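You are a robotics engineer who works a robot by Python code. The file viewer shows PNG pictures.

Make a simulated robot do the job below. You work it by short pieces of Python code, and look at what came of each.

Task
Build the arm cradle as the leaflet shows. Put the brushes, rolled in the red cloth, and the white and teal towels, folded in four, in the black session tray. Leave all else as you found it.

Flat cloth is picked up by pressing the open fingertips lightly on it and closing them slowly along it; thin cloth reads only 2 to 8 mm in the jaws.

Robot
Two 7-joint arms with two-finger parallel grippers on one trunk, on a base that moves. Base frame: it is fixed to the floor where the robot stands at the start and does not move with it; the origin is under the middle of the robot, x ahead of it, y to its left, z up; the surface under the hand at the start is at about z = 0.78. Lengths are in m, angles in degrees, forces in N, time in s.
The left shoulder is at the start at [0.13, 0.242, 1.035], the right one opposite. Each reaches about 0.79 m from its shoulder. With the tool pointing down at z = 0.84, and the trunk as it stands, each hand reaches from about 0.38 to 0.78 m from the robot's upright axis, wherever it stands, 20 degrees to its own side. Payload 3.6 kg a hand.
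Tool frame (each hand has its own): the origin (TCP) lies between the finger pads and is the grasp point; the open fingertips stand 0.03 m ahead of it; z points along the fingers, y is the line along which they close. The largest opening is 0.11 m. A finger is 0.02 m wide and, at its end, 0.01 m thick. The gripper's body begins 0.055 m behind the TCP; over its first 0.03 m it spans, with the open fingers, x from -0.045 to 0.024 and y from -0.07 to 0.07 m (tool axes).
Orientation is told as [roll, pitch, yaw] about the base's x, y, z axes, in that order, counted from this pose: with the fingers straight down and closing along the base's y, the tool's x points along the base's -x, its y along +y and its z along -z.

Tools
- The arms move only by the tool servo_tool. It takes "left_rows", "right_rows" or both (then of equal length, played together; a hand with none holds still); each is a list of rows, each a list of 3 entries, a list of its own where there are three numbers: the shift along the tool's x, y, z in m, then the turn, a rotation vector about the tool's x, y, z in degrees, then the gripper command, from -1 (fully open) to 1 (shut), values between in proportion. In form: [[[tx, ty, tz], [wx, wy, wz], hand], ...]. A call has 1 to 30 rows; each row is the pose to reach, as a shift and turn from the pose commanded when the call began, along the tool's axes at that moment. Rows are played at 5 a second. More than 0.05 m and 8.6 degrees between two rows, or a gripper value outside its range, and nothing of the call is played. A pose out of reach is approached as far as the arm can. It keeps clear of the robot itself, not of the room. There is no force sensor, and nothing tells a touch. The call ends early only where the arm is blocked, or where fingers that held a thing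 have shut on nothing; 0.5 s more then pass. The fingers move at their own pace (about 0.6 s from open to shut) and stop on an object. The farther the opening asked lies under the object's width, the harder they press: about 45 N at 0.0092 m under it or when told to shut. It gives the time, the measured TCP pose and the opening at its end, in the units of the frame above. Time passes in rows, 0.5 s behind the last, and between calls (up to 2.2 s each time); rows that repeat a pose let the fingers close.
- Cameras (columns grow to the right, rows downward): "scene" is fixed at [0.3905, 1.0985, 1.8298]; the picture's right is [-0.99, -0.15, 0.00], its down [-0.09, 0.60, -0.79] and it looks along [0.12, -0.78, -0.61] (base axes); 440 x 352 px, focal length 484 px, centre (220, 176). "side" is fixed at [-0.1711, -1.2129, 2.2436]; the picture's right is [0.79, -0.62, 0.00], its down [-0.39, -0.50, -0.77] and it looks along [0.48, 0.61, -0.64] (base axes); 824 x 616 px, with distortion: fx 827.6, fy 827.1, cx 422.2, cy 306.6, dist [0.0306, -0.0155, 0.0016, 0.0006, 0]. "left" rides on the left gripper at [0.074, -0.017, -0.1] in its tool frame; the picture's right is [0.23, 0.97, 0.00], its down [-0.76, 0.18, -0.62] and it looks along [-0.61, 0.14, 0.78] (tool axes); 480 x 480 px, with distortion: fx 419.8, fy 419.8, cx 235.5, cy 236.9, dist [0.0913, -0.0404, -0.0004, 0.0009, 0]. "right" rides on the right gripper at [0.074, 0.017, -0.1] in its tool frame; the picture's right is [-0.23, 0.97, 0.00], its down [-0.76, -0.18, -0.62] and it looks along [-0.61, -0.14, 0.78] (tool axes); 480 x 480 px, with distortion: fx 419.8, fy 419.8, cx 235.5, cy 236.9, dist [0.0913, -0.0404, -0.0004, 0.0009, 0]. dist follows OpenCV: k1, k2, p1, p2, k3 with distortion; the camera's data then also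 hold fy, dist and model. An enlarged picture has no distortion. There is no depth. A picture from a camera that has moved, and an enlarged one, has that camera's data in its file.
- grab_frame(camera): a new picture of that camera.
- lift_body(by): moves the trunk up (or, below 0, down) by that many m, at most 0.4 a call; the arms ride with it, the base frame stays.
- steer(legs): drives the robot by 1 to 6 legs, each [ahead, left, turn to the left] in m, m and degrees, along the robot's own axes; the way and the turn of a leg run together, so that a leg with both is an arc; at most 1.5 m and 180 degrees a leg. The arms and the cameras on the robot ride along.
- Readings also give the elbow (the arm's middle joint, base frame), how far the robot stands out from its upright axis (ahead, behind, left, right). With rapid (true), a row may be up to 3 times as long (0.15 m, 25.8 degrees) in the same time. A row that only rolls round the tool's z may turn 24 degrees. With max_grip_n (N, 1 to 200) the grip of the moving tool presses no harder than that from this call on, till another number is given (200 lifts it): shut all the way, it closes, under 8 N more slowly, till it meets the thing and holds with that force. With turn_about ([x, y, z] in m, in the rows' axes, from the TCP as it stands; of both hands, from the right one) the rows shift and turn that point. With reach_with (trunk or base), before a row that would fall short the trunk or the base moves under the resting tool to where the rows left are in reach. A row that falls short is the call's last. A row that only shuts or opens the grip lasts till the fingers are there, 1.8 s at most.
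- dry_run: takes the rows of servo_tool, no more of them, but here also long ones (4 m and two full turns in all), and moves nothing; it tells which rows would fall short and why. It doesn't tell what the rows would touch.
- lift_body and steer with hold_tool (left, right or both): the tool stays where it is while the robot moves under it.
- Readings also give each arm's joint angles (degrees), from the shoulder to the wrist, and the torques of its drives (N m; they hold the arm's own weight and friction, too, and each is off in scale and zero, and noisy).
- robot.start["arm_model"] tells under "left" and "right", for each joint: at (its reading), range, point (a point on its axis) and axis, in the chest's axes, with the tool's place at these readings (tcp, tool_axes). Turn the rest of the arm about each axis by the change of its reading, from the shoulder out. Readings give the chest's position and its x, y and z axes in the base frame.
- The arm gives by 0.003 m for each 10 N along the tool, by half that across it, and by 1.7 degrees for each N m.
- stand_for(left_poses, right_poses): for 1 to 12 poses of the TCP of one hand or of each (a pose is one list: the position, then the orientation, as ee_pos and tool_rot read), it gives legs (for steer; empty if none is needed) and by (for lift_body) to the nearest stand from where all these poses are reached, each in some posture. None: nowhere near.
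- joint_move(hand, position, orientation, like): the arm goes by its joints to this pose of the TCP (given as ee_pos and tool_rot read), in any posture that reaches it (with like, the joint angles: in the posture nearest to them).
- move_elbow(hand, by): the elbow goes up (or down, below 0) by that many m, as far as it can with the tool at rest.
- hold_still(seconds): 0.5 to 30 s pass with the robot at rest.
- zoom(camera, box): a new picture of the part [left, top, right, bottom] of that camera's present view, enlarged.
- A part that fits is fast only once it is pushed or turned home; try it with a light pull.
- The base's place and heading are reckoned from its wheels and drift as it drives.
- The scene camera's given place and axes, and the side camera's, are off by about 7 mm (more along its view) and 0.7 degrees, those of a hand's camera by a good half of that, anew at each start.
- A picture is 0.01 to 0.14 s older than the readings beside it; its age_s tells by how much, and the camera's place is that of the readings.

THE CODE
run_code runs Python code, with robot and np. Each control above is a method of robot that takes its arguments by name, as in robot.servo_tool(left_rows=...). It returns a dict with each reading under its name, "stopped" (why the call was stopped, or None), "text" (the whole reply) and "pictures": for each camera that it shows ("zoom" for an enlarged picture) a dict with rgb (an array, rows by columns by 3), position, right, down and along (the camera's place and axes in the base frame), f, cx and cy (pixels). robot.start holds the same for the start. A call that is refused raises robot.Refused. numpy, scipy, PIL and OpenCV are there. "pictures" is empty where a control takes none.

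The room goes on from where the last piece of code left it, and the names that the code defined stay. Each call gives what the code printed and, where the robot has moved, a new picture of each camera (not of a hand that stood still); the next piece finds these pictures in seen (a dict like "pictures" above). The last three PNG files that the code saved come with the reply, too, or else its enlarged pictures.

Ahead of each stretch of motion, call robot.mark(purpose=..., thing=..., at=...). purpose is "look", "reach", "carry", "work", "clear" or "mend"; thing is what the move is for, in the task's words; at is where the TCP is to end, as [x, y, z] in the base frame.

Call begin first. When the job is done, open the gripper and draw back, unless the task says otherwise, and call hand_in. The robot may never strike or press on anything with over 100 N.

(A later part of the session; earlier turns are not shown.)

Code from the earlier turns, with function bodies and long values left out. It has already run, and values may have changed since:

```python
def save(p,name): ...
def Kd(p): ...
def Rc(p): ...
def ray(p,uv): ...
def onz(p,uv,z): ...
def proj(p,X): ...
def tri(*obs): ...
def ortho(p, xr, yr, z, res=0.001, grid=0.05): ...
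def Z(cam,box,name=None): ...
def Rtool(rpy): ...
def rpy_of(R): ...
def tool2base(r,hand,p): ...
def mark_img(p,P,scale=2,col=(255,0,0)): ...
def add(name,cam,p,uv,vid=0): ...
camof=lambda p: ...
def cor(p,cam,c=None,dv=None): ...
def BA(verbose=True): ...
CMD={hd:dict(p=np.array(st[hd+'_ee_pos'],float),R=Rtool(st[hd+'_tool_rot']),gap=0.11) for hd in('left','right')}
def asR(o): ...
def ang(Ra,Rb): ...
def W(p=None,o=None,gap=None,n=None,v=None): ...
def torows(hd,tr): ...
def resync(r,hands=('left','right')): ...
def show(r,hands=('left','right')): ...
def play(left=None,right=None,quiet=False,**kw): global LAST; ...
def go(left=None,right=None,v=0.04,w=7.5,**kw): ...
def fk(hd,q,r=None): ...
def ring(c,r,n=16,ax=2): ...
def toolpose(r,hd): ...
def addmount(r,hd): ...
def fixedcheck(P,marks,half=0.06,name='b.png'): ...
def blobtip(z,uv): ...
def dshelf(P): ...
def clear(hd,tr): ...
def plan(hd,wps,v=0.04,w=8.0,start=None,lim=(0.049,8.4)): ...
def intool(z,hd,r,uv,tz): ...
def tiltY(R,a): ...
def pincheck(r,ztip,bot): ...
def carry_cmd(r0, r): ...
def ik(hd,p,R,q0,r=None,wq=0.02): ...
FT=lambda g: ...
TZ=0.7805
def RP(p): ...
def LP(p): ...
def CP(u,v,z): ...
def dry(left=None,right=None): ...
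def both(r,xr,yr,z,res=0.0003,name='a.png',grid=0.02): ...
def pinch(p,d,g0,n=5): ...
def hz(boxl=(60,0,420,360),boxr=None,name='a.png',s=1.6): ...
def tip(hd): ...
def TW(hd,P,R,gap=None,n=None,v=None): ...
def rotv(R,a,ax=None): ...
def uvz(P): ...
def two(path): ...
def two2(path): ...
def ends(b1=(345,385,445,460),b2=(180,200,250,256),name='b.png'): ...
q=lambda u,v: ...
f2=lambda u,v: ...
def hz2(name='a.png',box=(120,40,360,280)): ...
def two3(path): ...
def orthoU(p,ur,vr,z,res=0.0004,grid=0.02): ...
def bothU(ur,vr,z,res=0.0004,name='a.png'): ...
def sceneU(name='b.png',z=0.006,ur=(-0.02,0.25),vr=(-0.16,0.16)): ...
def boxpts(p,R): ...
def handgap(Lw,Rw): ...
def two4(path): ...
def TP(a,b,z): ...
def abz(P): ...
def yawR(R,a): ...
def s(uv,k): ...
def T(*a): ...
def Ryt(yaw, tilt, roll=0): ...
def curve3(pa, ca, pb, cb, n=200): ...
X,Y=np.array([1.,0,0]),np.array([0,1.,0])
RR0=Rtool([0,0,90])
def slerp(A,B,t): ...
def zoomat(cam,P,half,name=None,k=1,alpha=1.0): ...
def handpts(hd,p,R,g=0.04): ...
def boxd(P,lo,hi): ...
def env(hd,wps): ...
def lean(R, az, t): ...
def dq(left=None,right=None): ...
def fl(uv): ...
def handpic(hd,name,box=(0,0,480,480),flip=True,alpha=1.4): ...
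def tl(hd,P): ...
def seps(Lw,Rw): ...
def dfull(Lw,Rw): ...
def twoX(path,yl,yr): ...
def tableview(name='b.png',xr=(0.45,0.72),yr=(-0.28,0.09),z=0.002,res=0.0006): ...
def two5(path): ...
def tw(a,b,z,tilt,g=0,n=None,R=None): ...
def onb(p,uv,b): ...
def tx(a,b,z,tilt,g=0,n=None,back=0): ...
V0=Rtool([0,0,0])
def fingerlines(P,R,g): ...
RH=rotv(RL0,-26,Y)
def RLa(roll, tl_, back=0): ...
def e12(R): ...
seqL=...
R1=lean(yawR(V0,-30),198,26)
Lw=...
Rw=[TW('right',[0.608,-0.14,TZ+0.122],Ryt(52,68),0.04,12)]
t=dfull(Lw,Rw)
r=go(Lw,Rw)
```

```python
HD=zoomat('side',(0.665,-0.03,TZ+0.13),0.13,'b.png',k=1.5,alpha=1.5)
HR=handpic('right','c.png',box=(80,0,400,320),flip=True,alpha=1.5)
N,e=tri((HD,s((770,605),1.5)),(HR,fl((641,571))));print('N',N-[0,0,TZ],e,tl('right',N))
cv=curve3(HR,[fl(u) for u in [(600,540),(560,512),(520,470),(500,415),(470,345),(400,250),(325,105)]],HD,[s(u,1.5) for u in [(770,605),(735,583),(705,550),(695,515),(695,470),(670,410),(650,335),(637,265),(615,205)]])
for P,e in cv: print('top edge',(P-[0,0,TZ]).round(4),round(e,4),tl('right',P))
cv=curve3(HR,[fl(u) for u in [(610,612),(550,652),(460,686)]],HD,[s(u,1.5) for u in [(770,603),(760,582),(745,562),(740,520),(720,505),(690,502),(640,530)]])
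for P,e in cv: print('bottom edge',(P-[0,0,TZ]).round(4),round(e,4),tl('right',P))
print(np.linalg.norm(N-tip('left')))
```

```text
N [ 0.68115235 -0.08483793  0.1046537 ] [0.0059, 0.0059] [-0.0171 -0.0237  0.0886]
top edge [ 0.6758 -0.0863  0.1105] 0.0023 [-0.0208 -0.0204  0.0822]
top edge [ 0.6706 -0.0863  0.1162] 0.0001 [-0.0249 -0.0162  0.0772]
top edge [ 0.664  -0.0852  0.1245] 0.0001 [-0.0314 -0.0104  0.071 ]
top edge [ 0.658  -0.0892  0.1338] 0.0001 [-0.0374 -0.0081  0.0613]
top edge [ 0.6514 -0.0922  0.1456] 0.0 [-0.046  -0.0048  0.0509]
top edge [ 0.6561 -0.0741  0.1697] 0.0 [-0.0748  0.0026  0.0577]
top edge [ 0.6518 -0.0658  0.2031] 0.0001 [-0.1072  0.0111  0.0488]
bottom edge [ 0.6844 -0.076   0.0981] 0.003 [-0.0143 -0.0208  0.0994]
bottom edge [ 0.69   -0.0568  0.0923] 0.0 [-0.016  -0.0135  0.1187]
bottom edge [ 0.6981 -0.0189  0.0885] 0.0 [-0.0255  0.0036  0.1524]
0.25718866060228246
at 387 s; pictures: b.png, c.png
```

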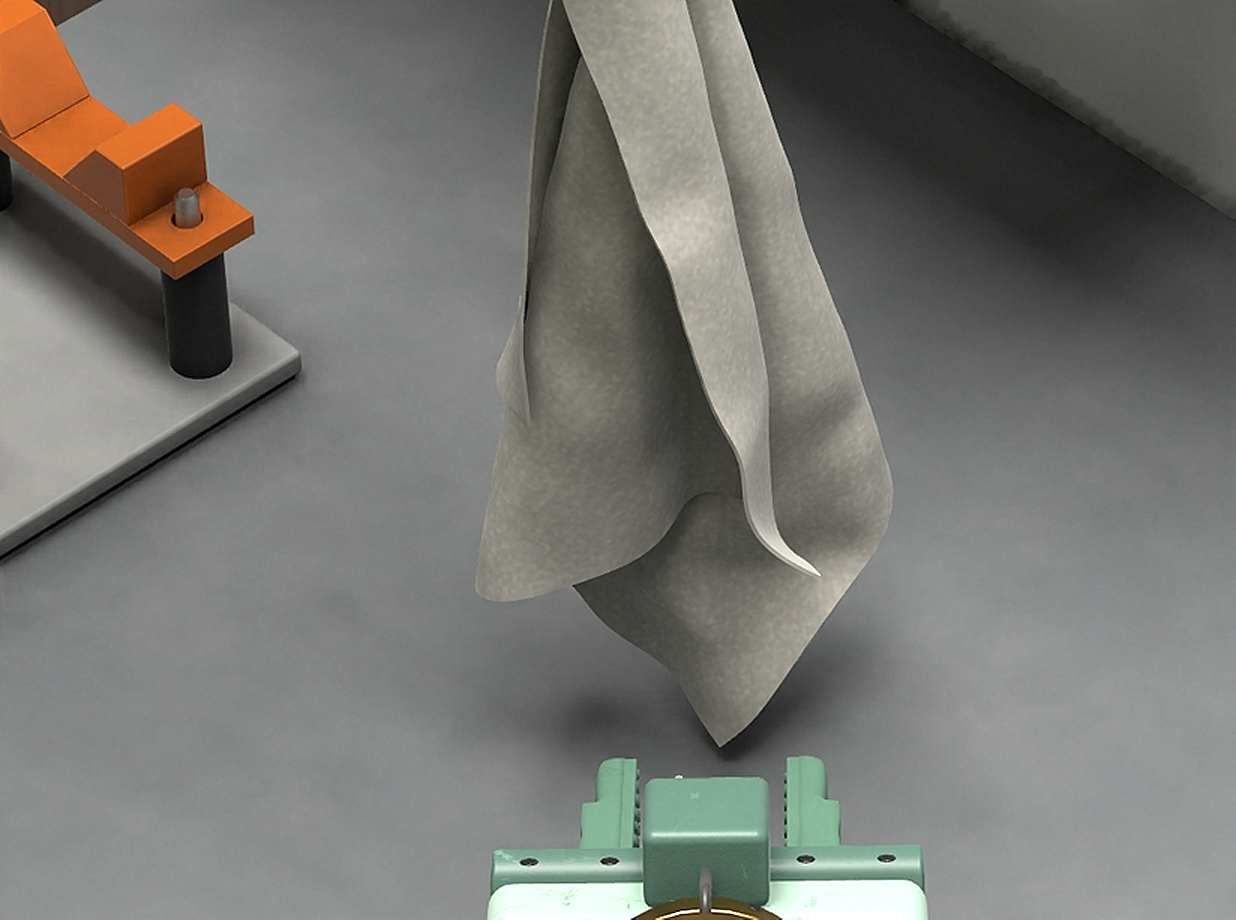

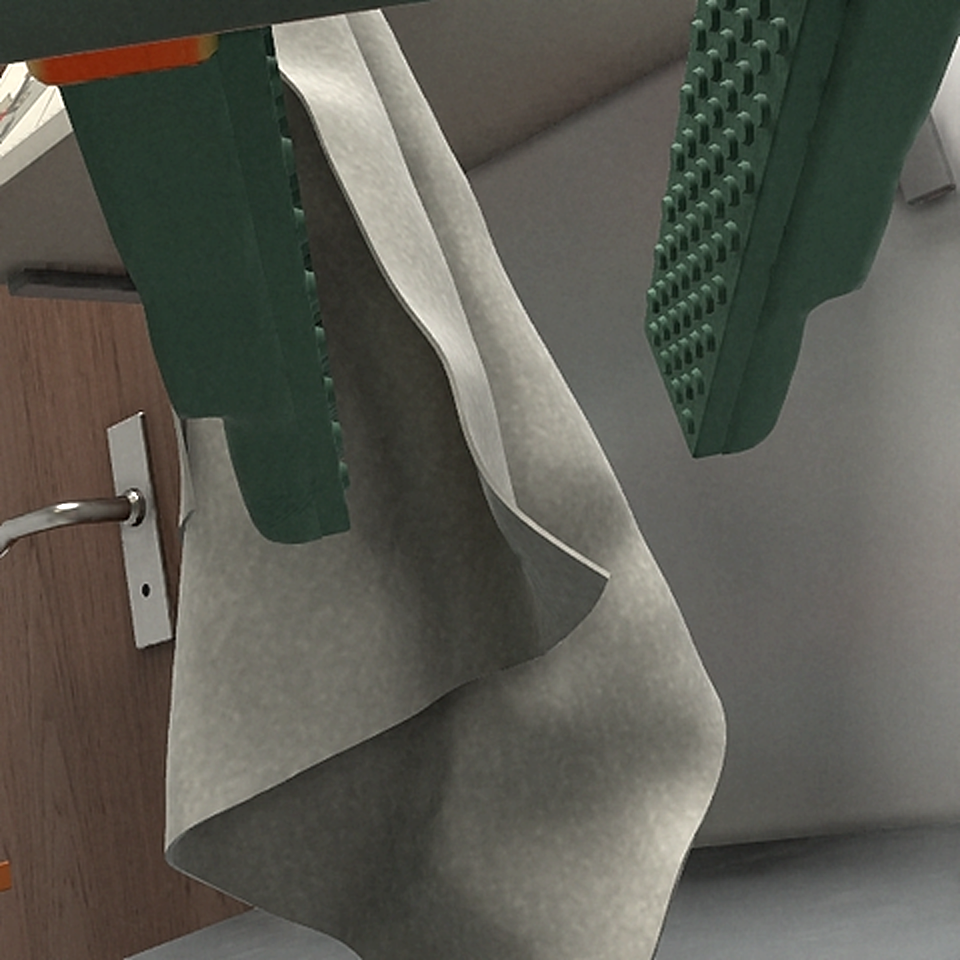

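```python
Lw=[TW('left',[0.673,-0.002,TZ+0.326],R1,0,5)]
Rw=[TW('right',[0.641,-0.128,TZ+0.106],Ryt(56,68),0.045,5)]
t=dfull(Lw,Rw);print(t[:300]);env('right',Rw)
assert 'every row' in t
robot.mark(purpose='reach',thing='white towel',at=list(Rw[-1]['p']))
r=go(Lw,Rw)
```

```text
every row is in reach
right min cradle 0.268 table 0.060 tray 0.095 shelf 0.239
left pos [0.6596, -0.0074, 1.1349] err mm [ 0.1 -0.3 -0.1] rot [20.0, -17.0, -33.2] gap 0.0017 
   q [138.2, 5.4, -103.1, 88.9, 134.2, -104.3, 81.9] tq [12.79, 3.43, 6.66, -4.31, -0.33, -0.22, 0.17] elb [0.4921, 0.2418, 1.3209]
right pos [0.6242, -0.1554, 0.8946] err mm [-1.2  0.7  0.2] rot [0.0, -68.1, 56.0] gap 0.0449 
   q [61.2, 67.6, -79.5, 122.8, 57.3, -9.3, 10.4] tq [8.04, 5.33, 8.0, 1.79, -0.31, 0.66, 0.15] elb [0.353, -0.5192, 1.048]
t 389.9 chest [0.2195, -0.0003, 1.1409] base [0.1508, 0.001, 0.3] stopped None
at 390 s; pictures: scene, right, left, side
```

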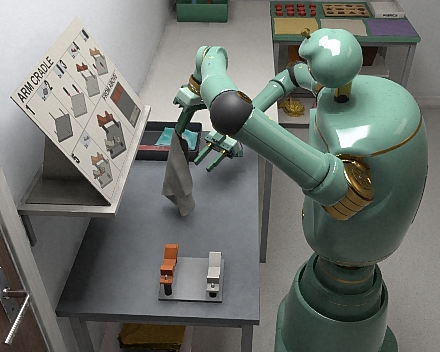

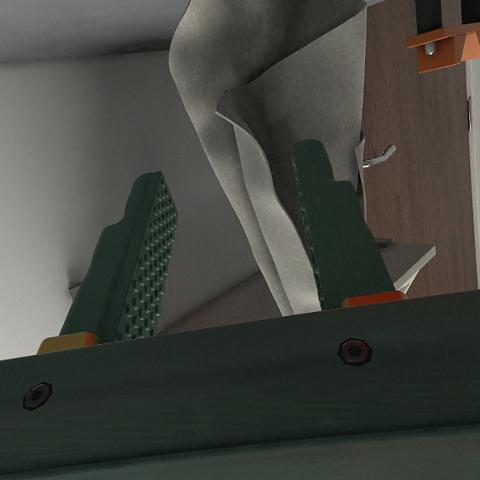

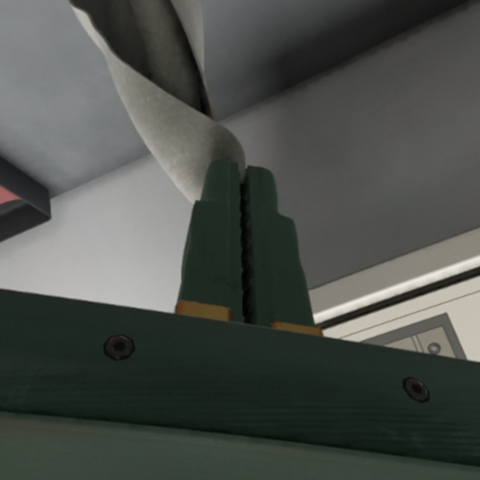

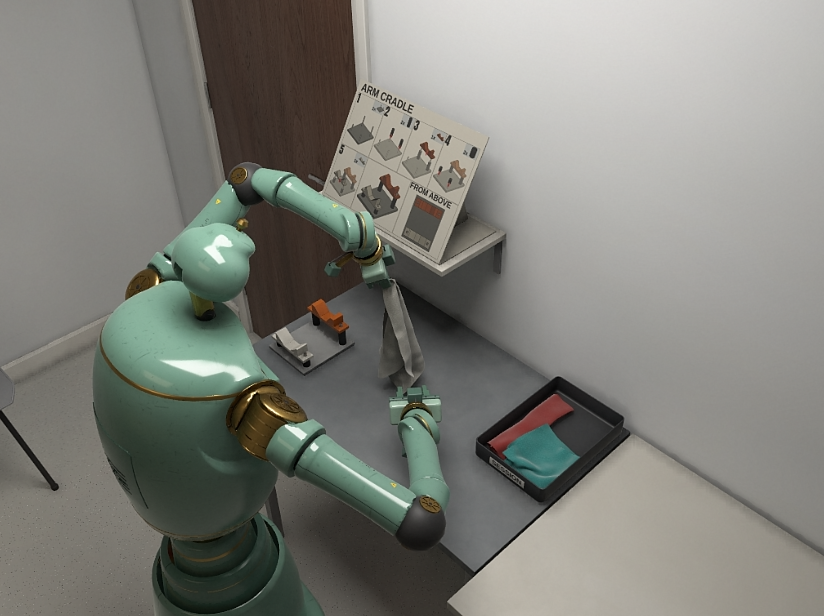

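```python
HS=zoomat('scene',(0.665,-0.06,TZ+0.09),0.10,'a.png',k=2.5,alpha=1.7)
HD=zoomat('side',(0.67,-0.07,TZ+0.10),0.08,'b.png',k=1.5,alpha=1.5)
HR=handpic('right','c.png',box=(80,0,400,320),flip=True,alpha=1.5)
```

```text
at 391 s; pictures: a.png, b.png, c.png
```

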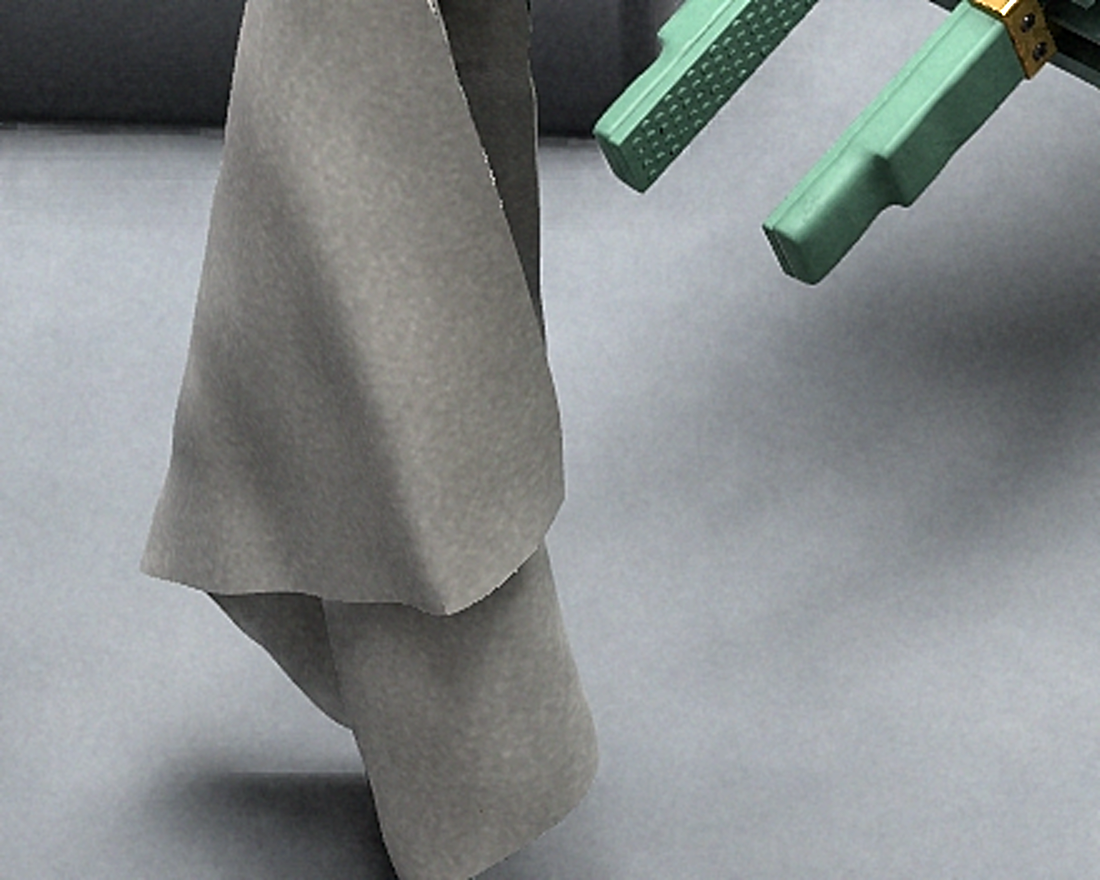

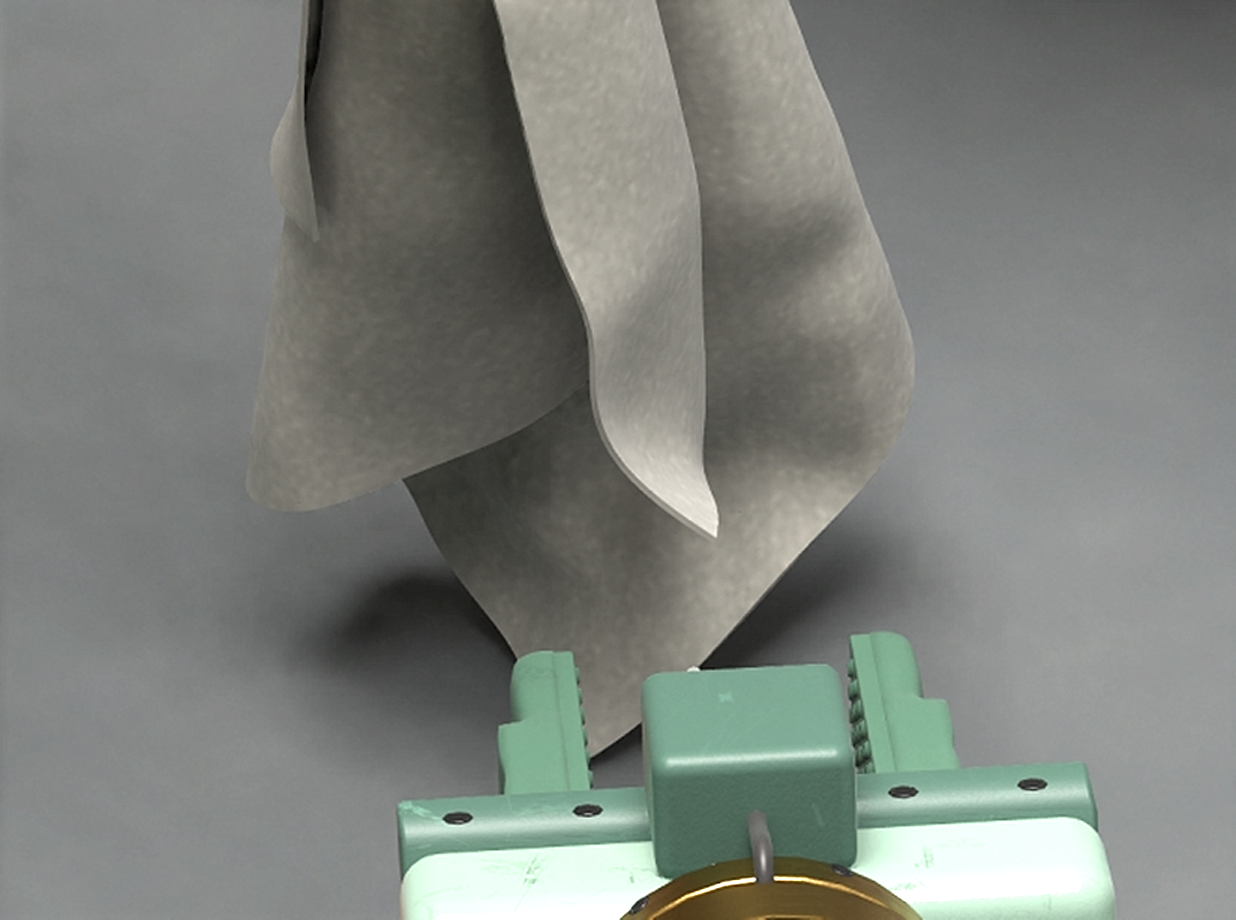

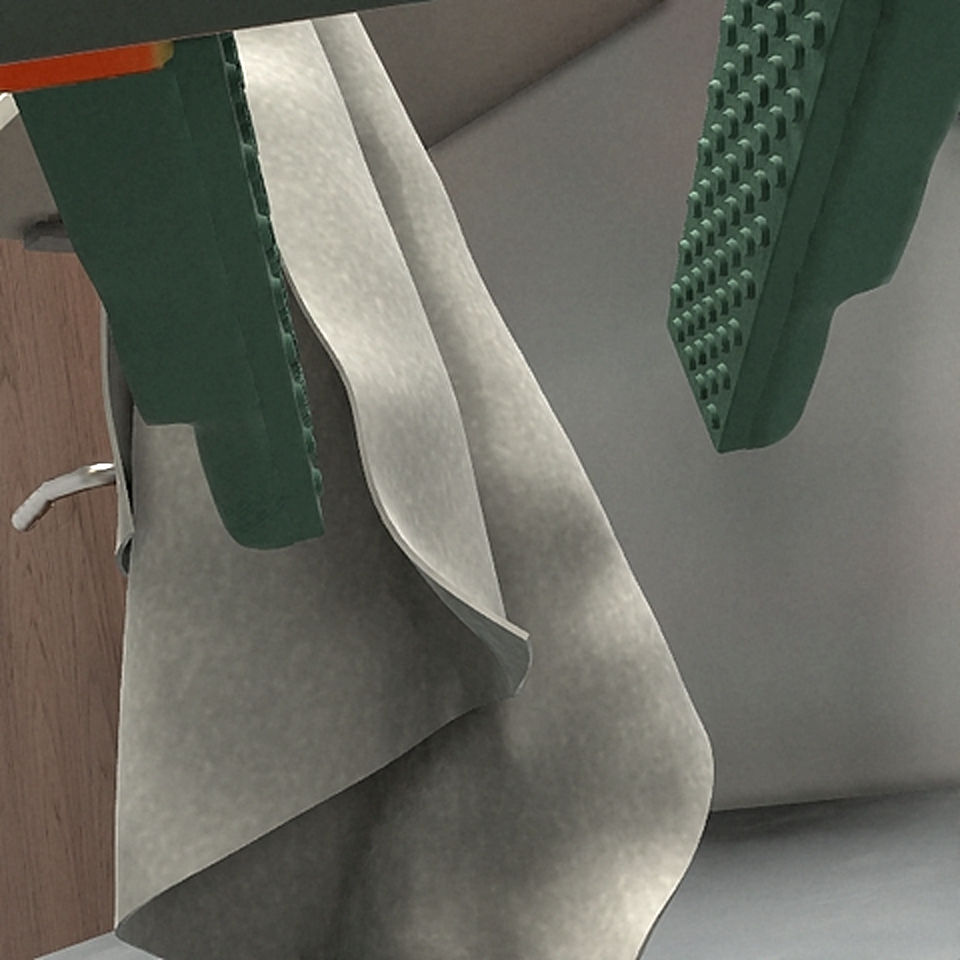

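```python
# check the side camera against the right fingertips
c=CMD['right'];ft=[tip('right')+c['R']@np.array([-0.01,sg*0.0225,0]) for sg in(1,-1)]
print('finger corners px',(proj(HD,np.array(ft))*1.5).round(0),' seen (574,652),(850,635)')
D2=dict(HD);uv=proj(HD,np.array(ft)).mean(0);o1=onz(HD,s((712,643.5),1.5),ft[0][2]);o2=onz(HD,tuple(uv),ft[0][2]);D2['position']=np.array(HD['position'])+(o2-o1);print(o2-o1)
N,e=tri((D2,s((717,537),1.5)),(HR,fl((527,637))));print('N',N-[0,0,TZ],e,tl('right',N))
cv=curve3(HR,[fl(u) for u in [(470,606),(420,565),(385,520),(362,460),(352,400),(330,355),(285,270)]],D2,[s(u,1.5) for u in [(717,537),(660,500),(620,465),(597,425),(590,370),(583,310),(550,235),(525,140),(495,0)]])
for P,e in cv: print('top edge',(P-[0,0,TZ]).round(4),round(e,4),tl('right',P))
cv=curve3(HR,[fl(u) for u in [(531,660),(516,693),(480,707)]],D2,[s(u,1.5) for u in [(717,537),(717,510),(705,470),(704,420),(700,380)]])
for P,e in cv: print('bottom edge',(P-[0,0,TZ]).round(4),round(e,4),tl('right',P))
print(np.linalg.norm(N-tip('left')))
```

```text
finger corners px [[561. 659.]
 [829. 642.]]  seen (574,652),(850,635)
[-0.00318867  0.00038371  0.        ]
N [ 0.68071621 -0.0766613   0.08045086] [0.0003, 0.0003] [-0.0006 -0.0042  0.0696]
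top edge [ 0.675  -0.0708  0.0871] 0.0001 [-0.0073  0.0038  0.0686]
top edge [ 0.6698 -0.0664  0.0952] 0.0 [-0.0151  0.0106  0.0663]
top edge [ 0.6669 -0.0633  0.1035] 0.0 [-0.0232  0.0148  0.0641]
top edge [ 0.6716 -0.0531  0.1156] 0.0 [-0.0386  0.0165  0.0698]
top edge [ 0.6612 -0.0684  0.123 ] 0.0 [-0.0385  0.0166  0.0499]
top edge [ 0.6663 -0.0569  0.1339] 0.0 [-0.0533  0.0188  0.0573]
top edge [ 0.6651 -0.0492  0.1525] 0.0 [-0.0726  0.024   0.0557]
bottom edge [ 0.6875 -0.0681  0.0765] 0.0 [-0.001  -0.0051  0.0812]
bottom edge [ 0.7069 -0.0388  0.07  ] 0.0 [-0.0082 -0.0048  0.1162]
bottom edge [ 0.7075 -0.0318  0.0686] 0.0035 [-0.0092 -0.0013  0.1224]
0.25676492823261116
at 391 s; pictures: none, as the robot has not moved
```

```python
c=CMD['right'];Rg=c['R'].copy();Pg=tip('right')+Rg@np.array([-0.004,0.004,0.0856])
Rw=[TW('right',Pg-0.025*Rg[:,2],Rg,0.042,3),TW('right',Pg,Rg,0.036,3)]
t=dq(None,Rw);print(t[:300]);env('right',Rw)
assert 'every row' in t
robot.mark(purpose='reach',thing='white towel',at=list(Rw[-1]['p']))
r=go(None,Rw)
HD=zoomat('side',(0.68,-0.07,TZ+0.09),0.05,'b.png',k=1.5,alpha=1.5)
HR=handpic('right','c.png',box=(80,0,400,320),flip=True,alpha=1.5)
```

```text
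every row is in reach
right min cradle 0.200 table 0.032 tray 0.098 shelf 0.212
right pos [0.6663, -0.0865, 0.8657] err mm [-1.   0.3 -0.4] rot [0.4, -68.1, 55.8] gap 0.0351 
   q [56.4, 50.4, -73.1, 111.8, 51.2, -17.5, 16.0] tq [9.83, 4.59, 8.02, 2.68, -0.29, 0.8, 0.1] elb [0.4011, -0.4641, 0.988]
t 393.0 chest [0.2197, -0.0002, 1.1408] base [0.1508, 0.001, 0.3] stopped None
at 393 s; pictures: scene, right, side, b.png, c.png
```

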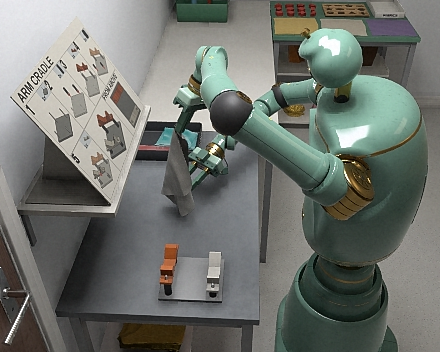

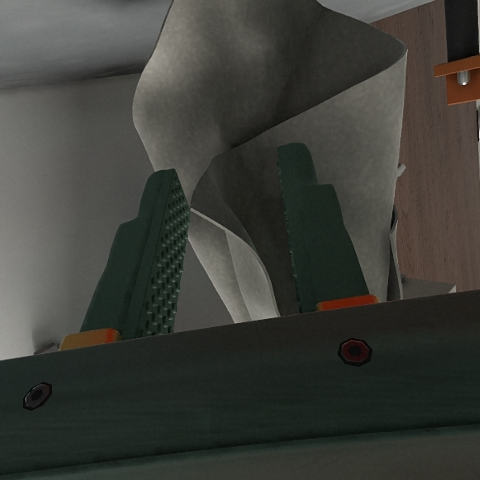

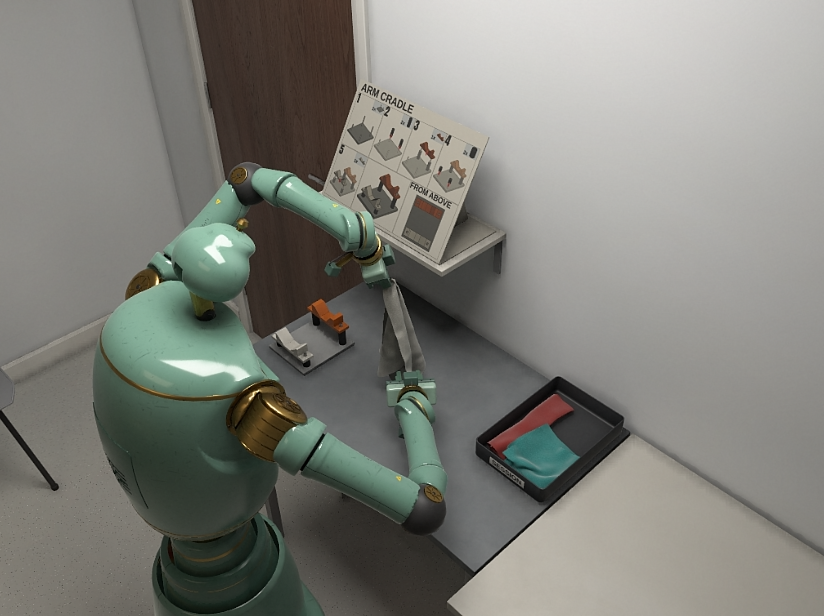

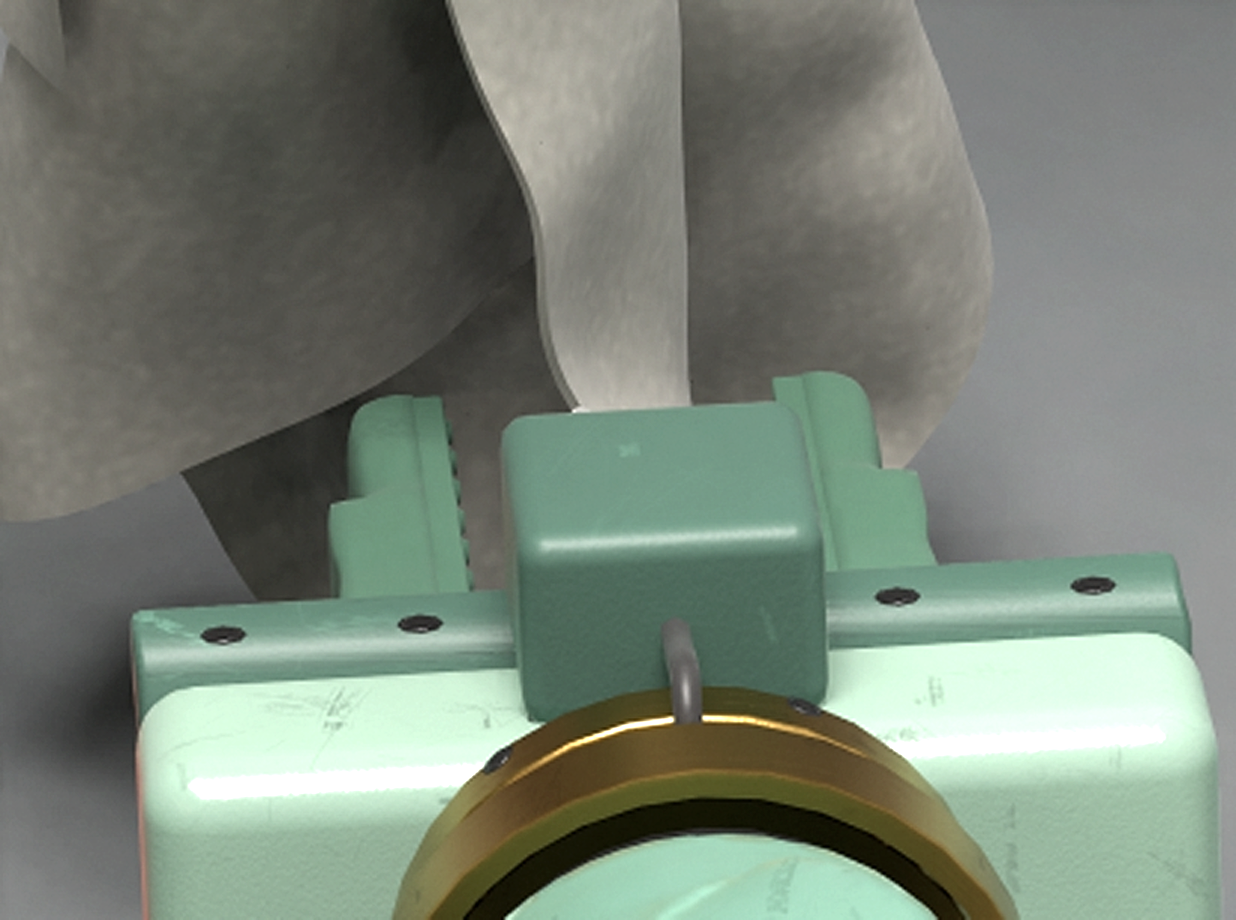

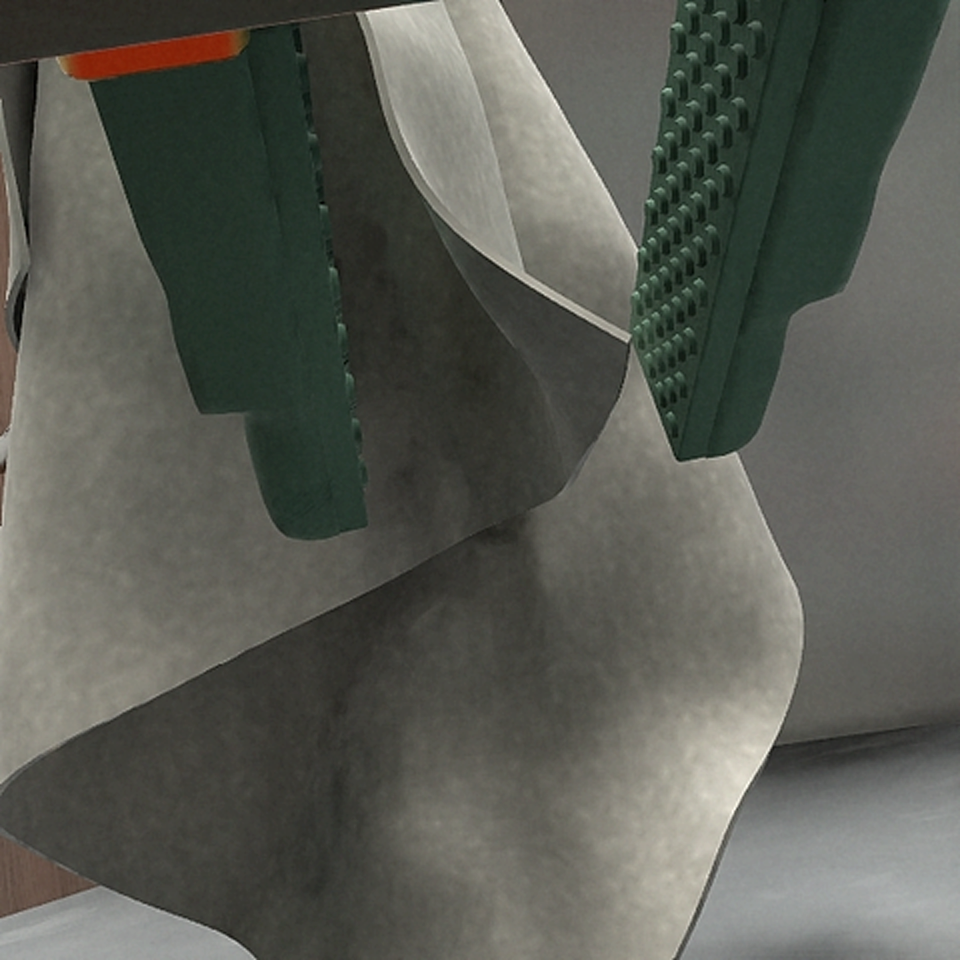

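```python
uv=proj(HR,np.array([N]))[0];print('pred',((479-uv)+.5)*2,'seen (629,341)',tl('right',N))
assert np.linalg.norm(((479-uv)+.5)*2-[629,341])<40
Rw=[W(gap=0.0,n=5),W(gap=0.0,n=2)]
r=go(None,Rw)
HD=zoomat('side',(0.68,-0.07,TZ+0.09),0.05,'b.png',k=1.5,alpha=1.5)
HR=handpic('right','c.png',box=(130,60,330,260),flip=True,alpha=1.8)
```

```text
pred [592.64493432 349.93816988] seen (629,341) [ 0.0034 -0.0082 -0.016 ]
right pos [0.6666, -0.0868, 0.8657] err mm [-0.7 -0.  -0.4] rot [-0.9, -68.0, 57.1] gap 0.002 
   q [56.2, 50.3, -72.8, 111.9, 50.8, -17.9, 16.0] tq [10.12, 4.1, 8.05, 2.55, -0.28, 0.72, 0.1] elb [0.4011, -0.4641, 0.988]
t 395.8 chest [0.2197, -0.0002, 1.1409] base [0.1508, 0.001, 0.3] stopped None
at 396 s; pictures: scene, right, side, b.png, c.png
```

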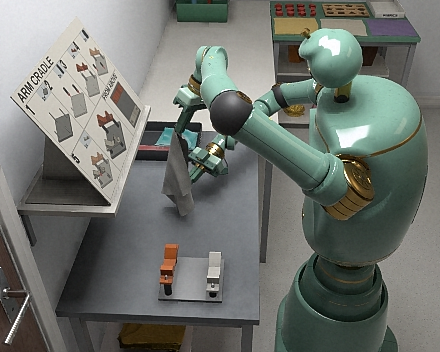

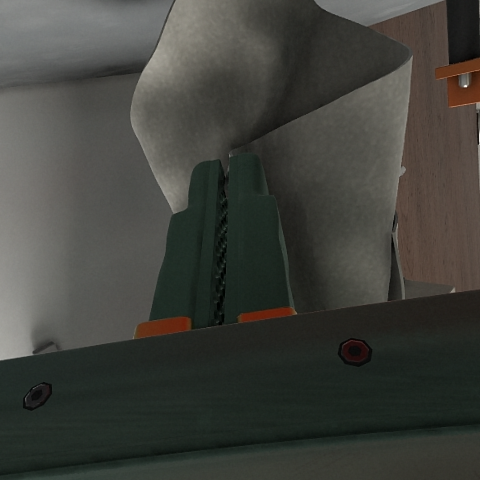

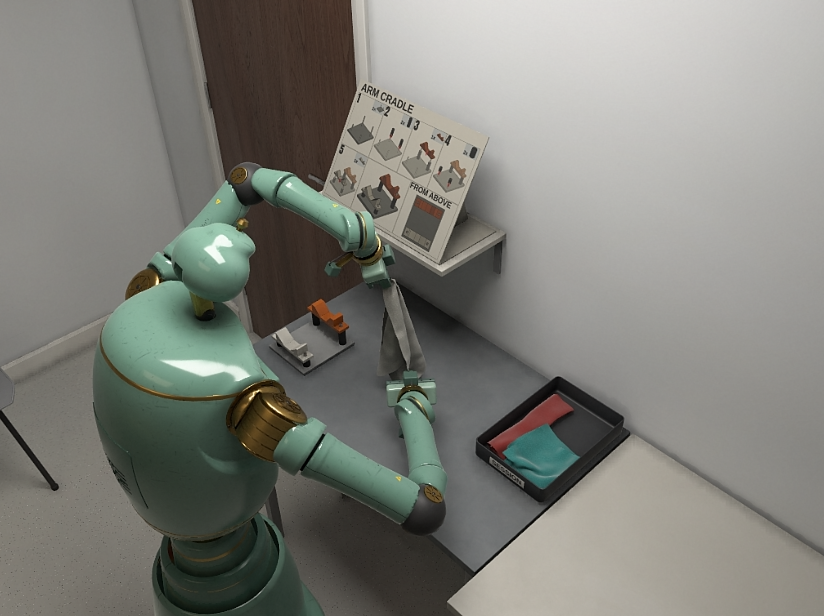

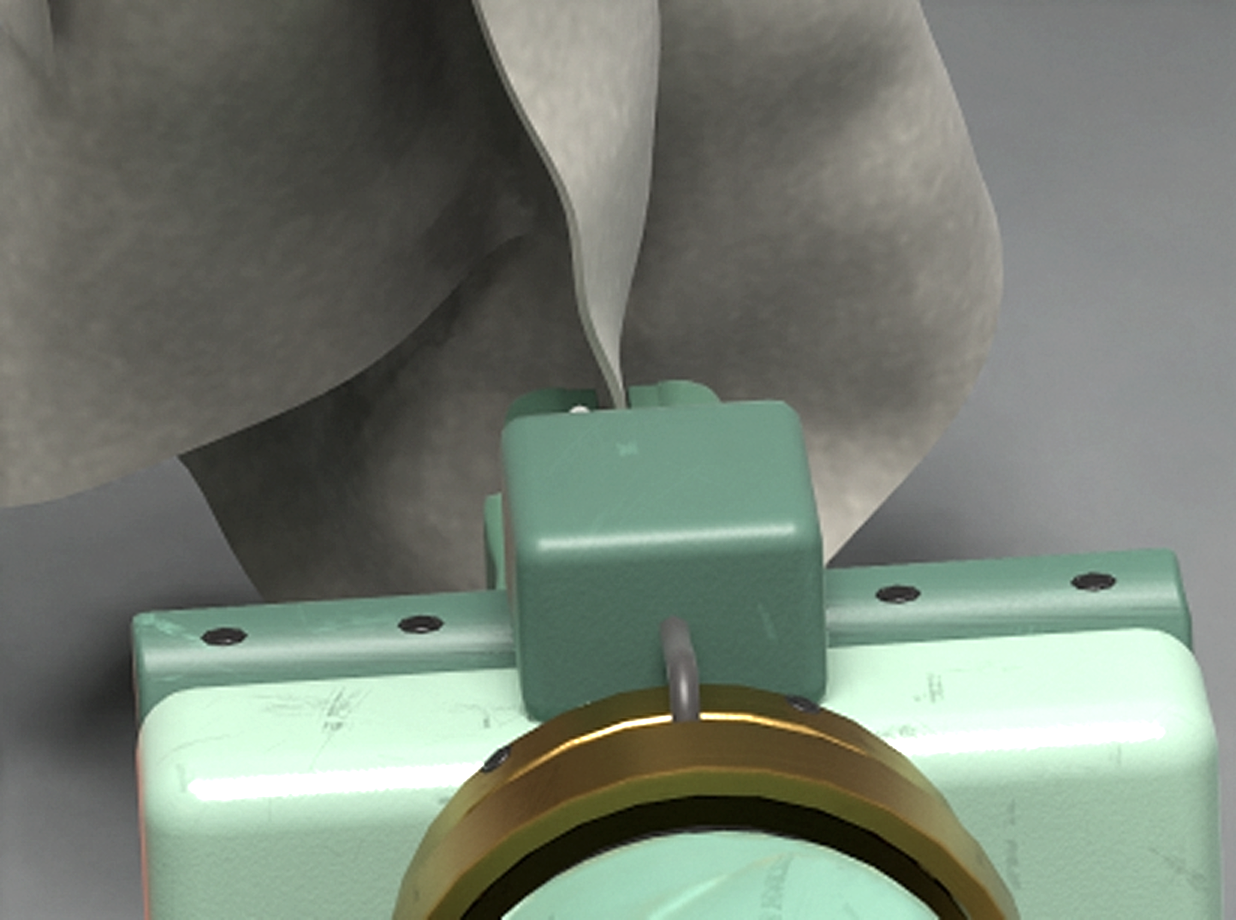

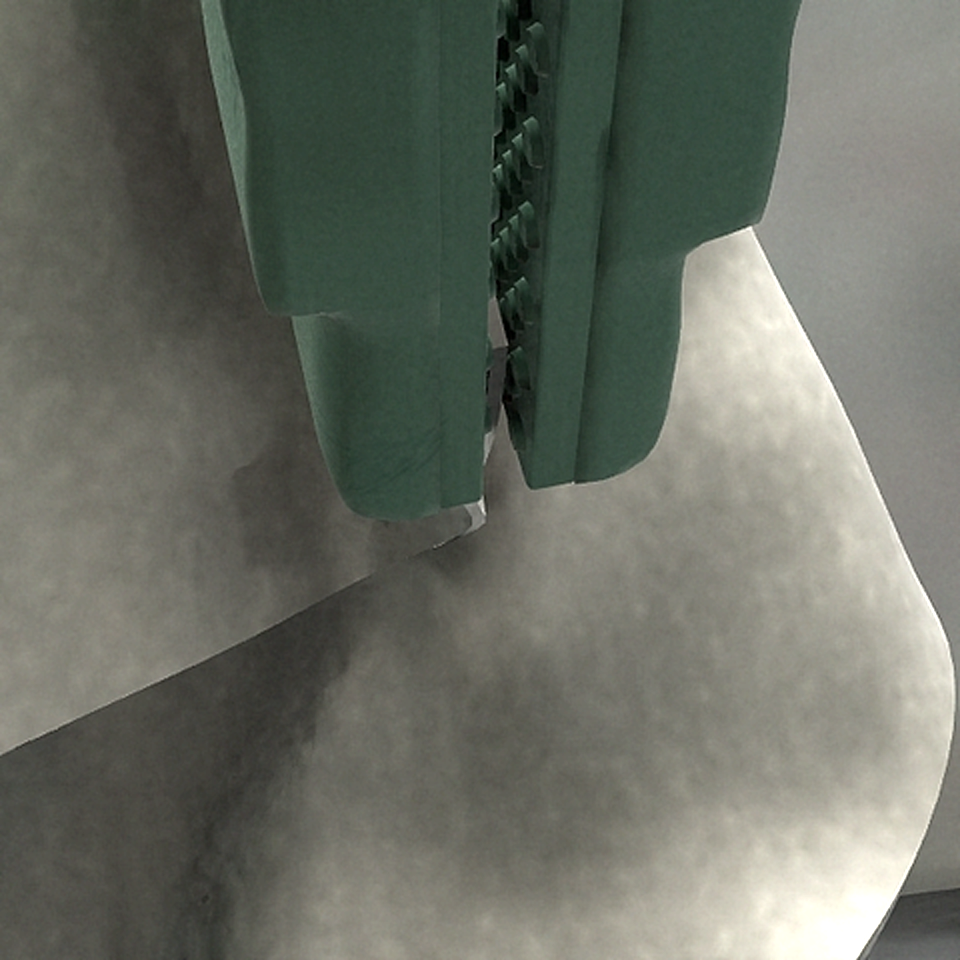

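```python
aLo=np.array([0.010,0,0]);aRo=np.array([-0.010,0,-0.016])
def AW(hd,A,R,g=0,n=1):
    return TW(hd,np.array(A,float)-R@(aLo if hd=='left' else aRo),R,g,n)
def anch(hd): return tip(hd)+CMD[hd]['R']@(aLo if hd=='left' else aRo)
A0,B0=anch('left'),anch('right');print(A0,B0,np.linalg.norm(A0-B0))
RLs=RLa(68,62,10);RRs=rotv(RR0,-20,Y)
A1=np.array([0.565,0.0,TZ+0.305]);B1=np.array([0.565,-0.246,TZ+0.305])
Ra,Rb=CMD['left']['R'].copy(),CMD['right']['R'].copy()
d0=(B0-A0);d1=(B1-A1);L0,L1=np.linalg.norm(d0),np.linalg.norm(d1)
def ease(t): return t*t*(3-2*t)*0.6+0.4*t
def dirs(u,v,t):
    u=u/np.linalg.norm(u);v=v/np.linalg.norm(v);w=np.arccos(u@v);return (np.sin((1-t)*w)*u+np.sin(t*w)*v)/np.sin(w)
Lw=[];Rw=[];n=22
for k in range(1,n+1):
    t=ease(k/n);tA=ease(max(0,(k/n-0.25)/0.75))
    A=A0+(A1-A0)*tA+[0,0,0.015*np.sin(np.pi*t)];Ls=L0+(L1-L0)*t-0.012*np.sin(np.pi*t)
    Bp=A+dirs(d0,d1,t)*Ls
    Lw.append(AW('left',A,slerp(Ra,RLs,t)));Rw.append(AW('right',Bp,slerp(Rb,RRs,t)))
print(len(plan('left',Lw)),len(plan('right',Rw)),ang(Ra,RLs),ang(Rb,RRs))
print(dfull(Lw,Rw)[:500]);env('left',Lw);env('right',Rw);print(handgap(Lw,Rw))
```

```text
[0.6649838  0.00320927 1.10356672] [ 0.67670237 -0.0679159   0.87340796] 0.2411828618954731
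22 22 122.73526313016254 71.97248845299762
every row is in reach
left min cradle 0.182 table 0.269 tray 0.395 shelf 0.046
right min cradle 0.216 table 0.038 tray 0.105 shelf 0.169
[0.216 0.217 0.219 0.221 0.222 0.222 0.223 0.224 0.226 0.229 0.233 0.236
 0.241 0.244 0.248 0.252 0.257 0.261 0.264 0.267 0.27  0.272]
at 396 s; pictures: scene, side
```

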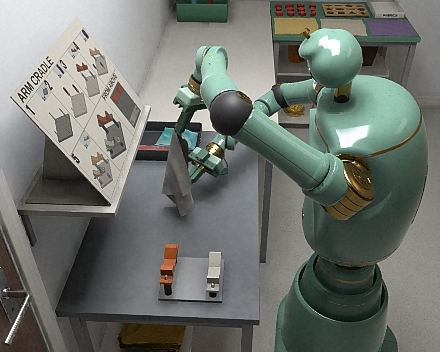

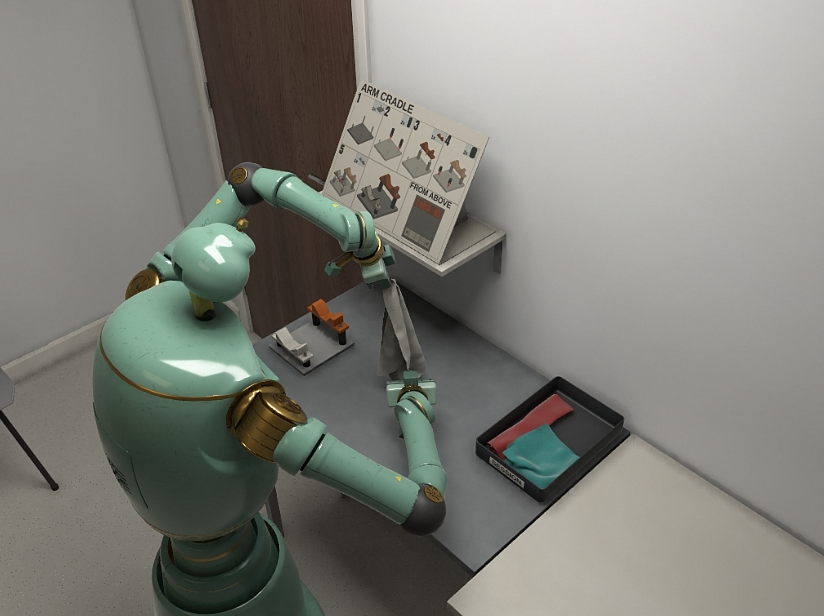

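```python
robot.mark(purpose='work',thing='white towel',at=list(Rw[-1]['p']))
r=go(Lw,Rw)
HS=zoomat('scene',(0.57,-0.12,TZ+0.16),0.19,'a.png',k=2.5,alpha=1.4)
HD=zoomat('side',(0.57,-0.12,TZ+0.16),0.19,'b.png',k=1.5,alpha=1.4)
```

```text
left pos [0.5667, 0.0292, 1.0934] err mm [ 0.  -0.6 -0.1] rot [-47.0, 48.2, 39.8] gap 0.0017 
   q [121.7, 50.9, -104.7, 127.4, 133.3, -26.6, 125.0] tq [10.15, -0.16, 7.7, -2.38, 0.26, 0.36, 0.14] elb [0.4459, 0.4658, 1.207]
right pos [0.5583, -0.2598, 1.0959] err mm [-1.9  1.2  0.5] rot [-20.2, 0.0, 90.1] gap 0.002 
   q [124.9, 66.2, -84.9, 134.1, 136.0, -116.6, 17.1] tq [8.46, -1.94, 6.42, -3.98, -0.66, -0.75, 0.12] elb [0.3769, -0.5159, 1.201]
t 400.6 chest [0.2197, 0.0001, 1.1408] base [0.1508, 0.001, 0.3] stopped None
at 401 s; pictures: scene, right, left, side, a.png, b.png
```

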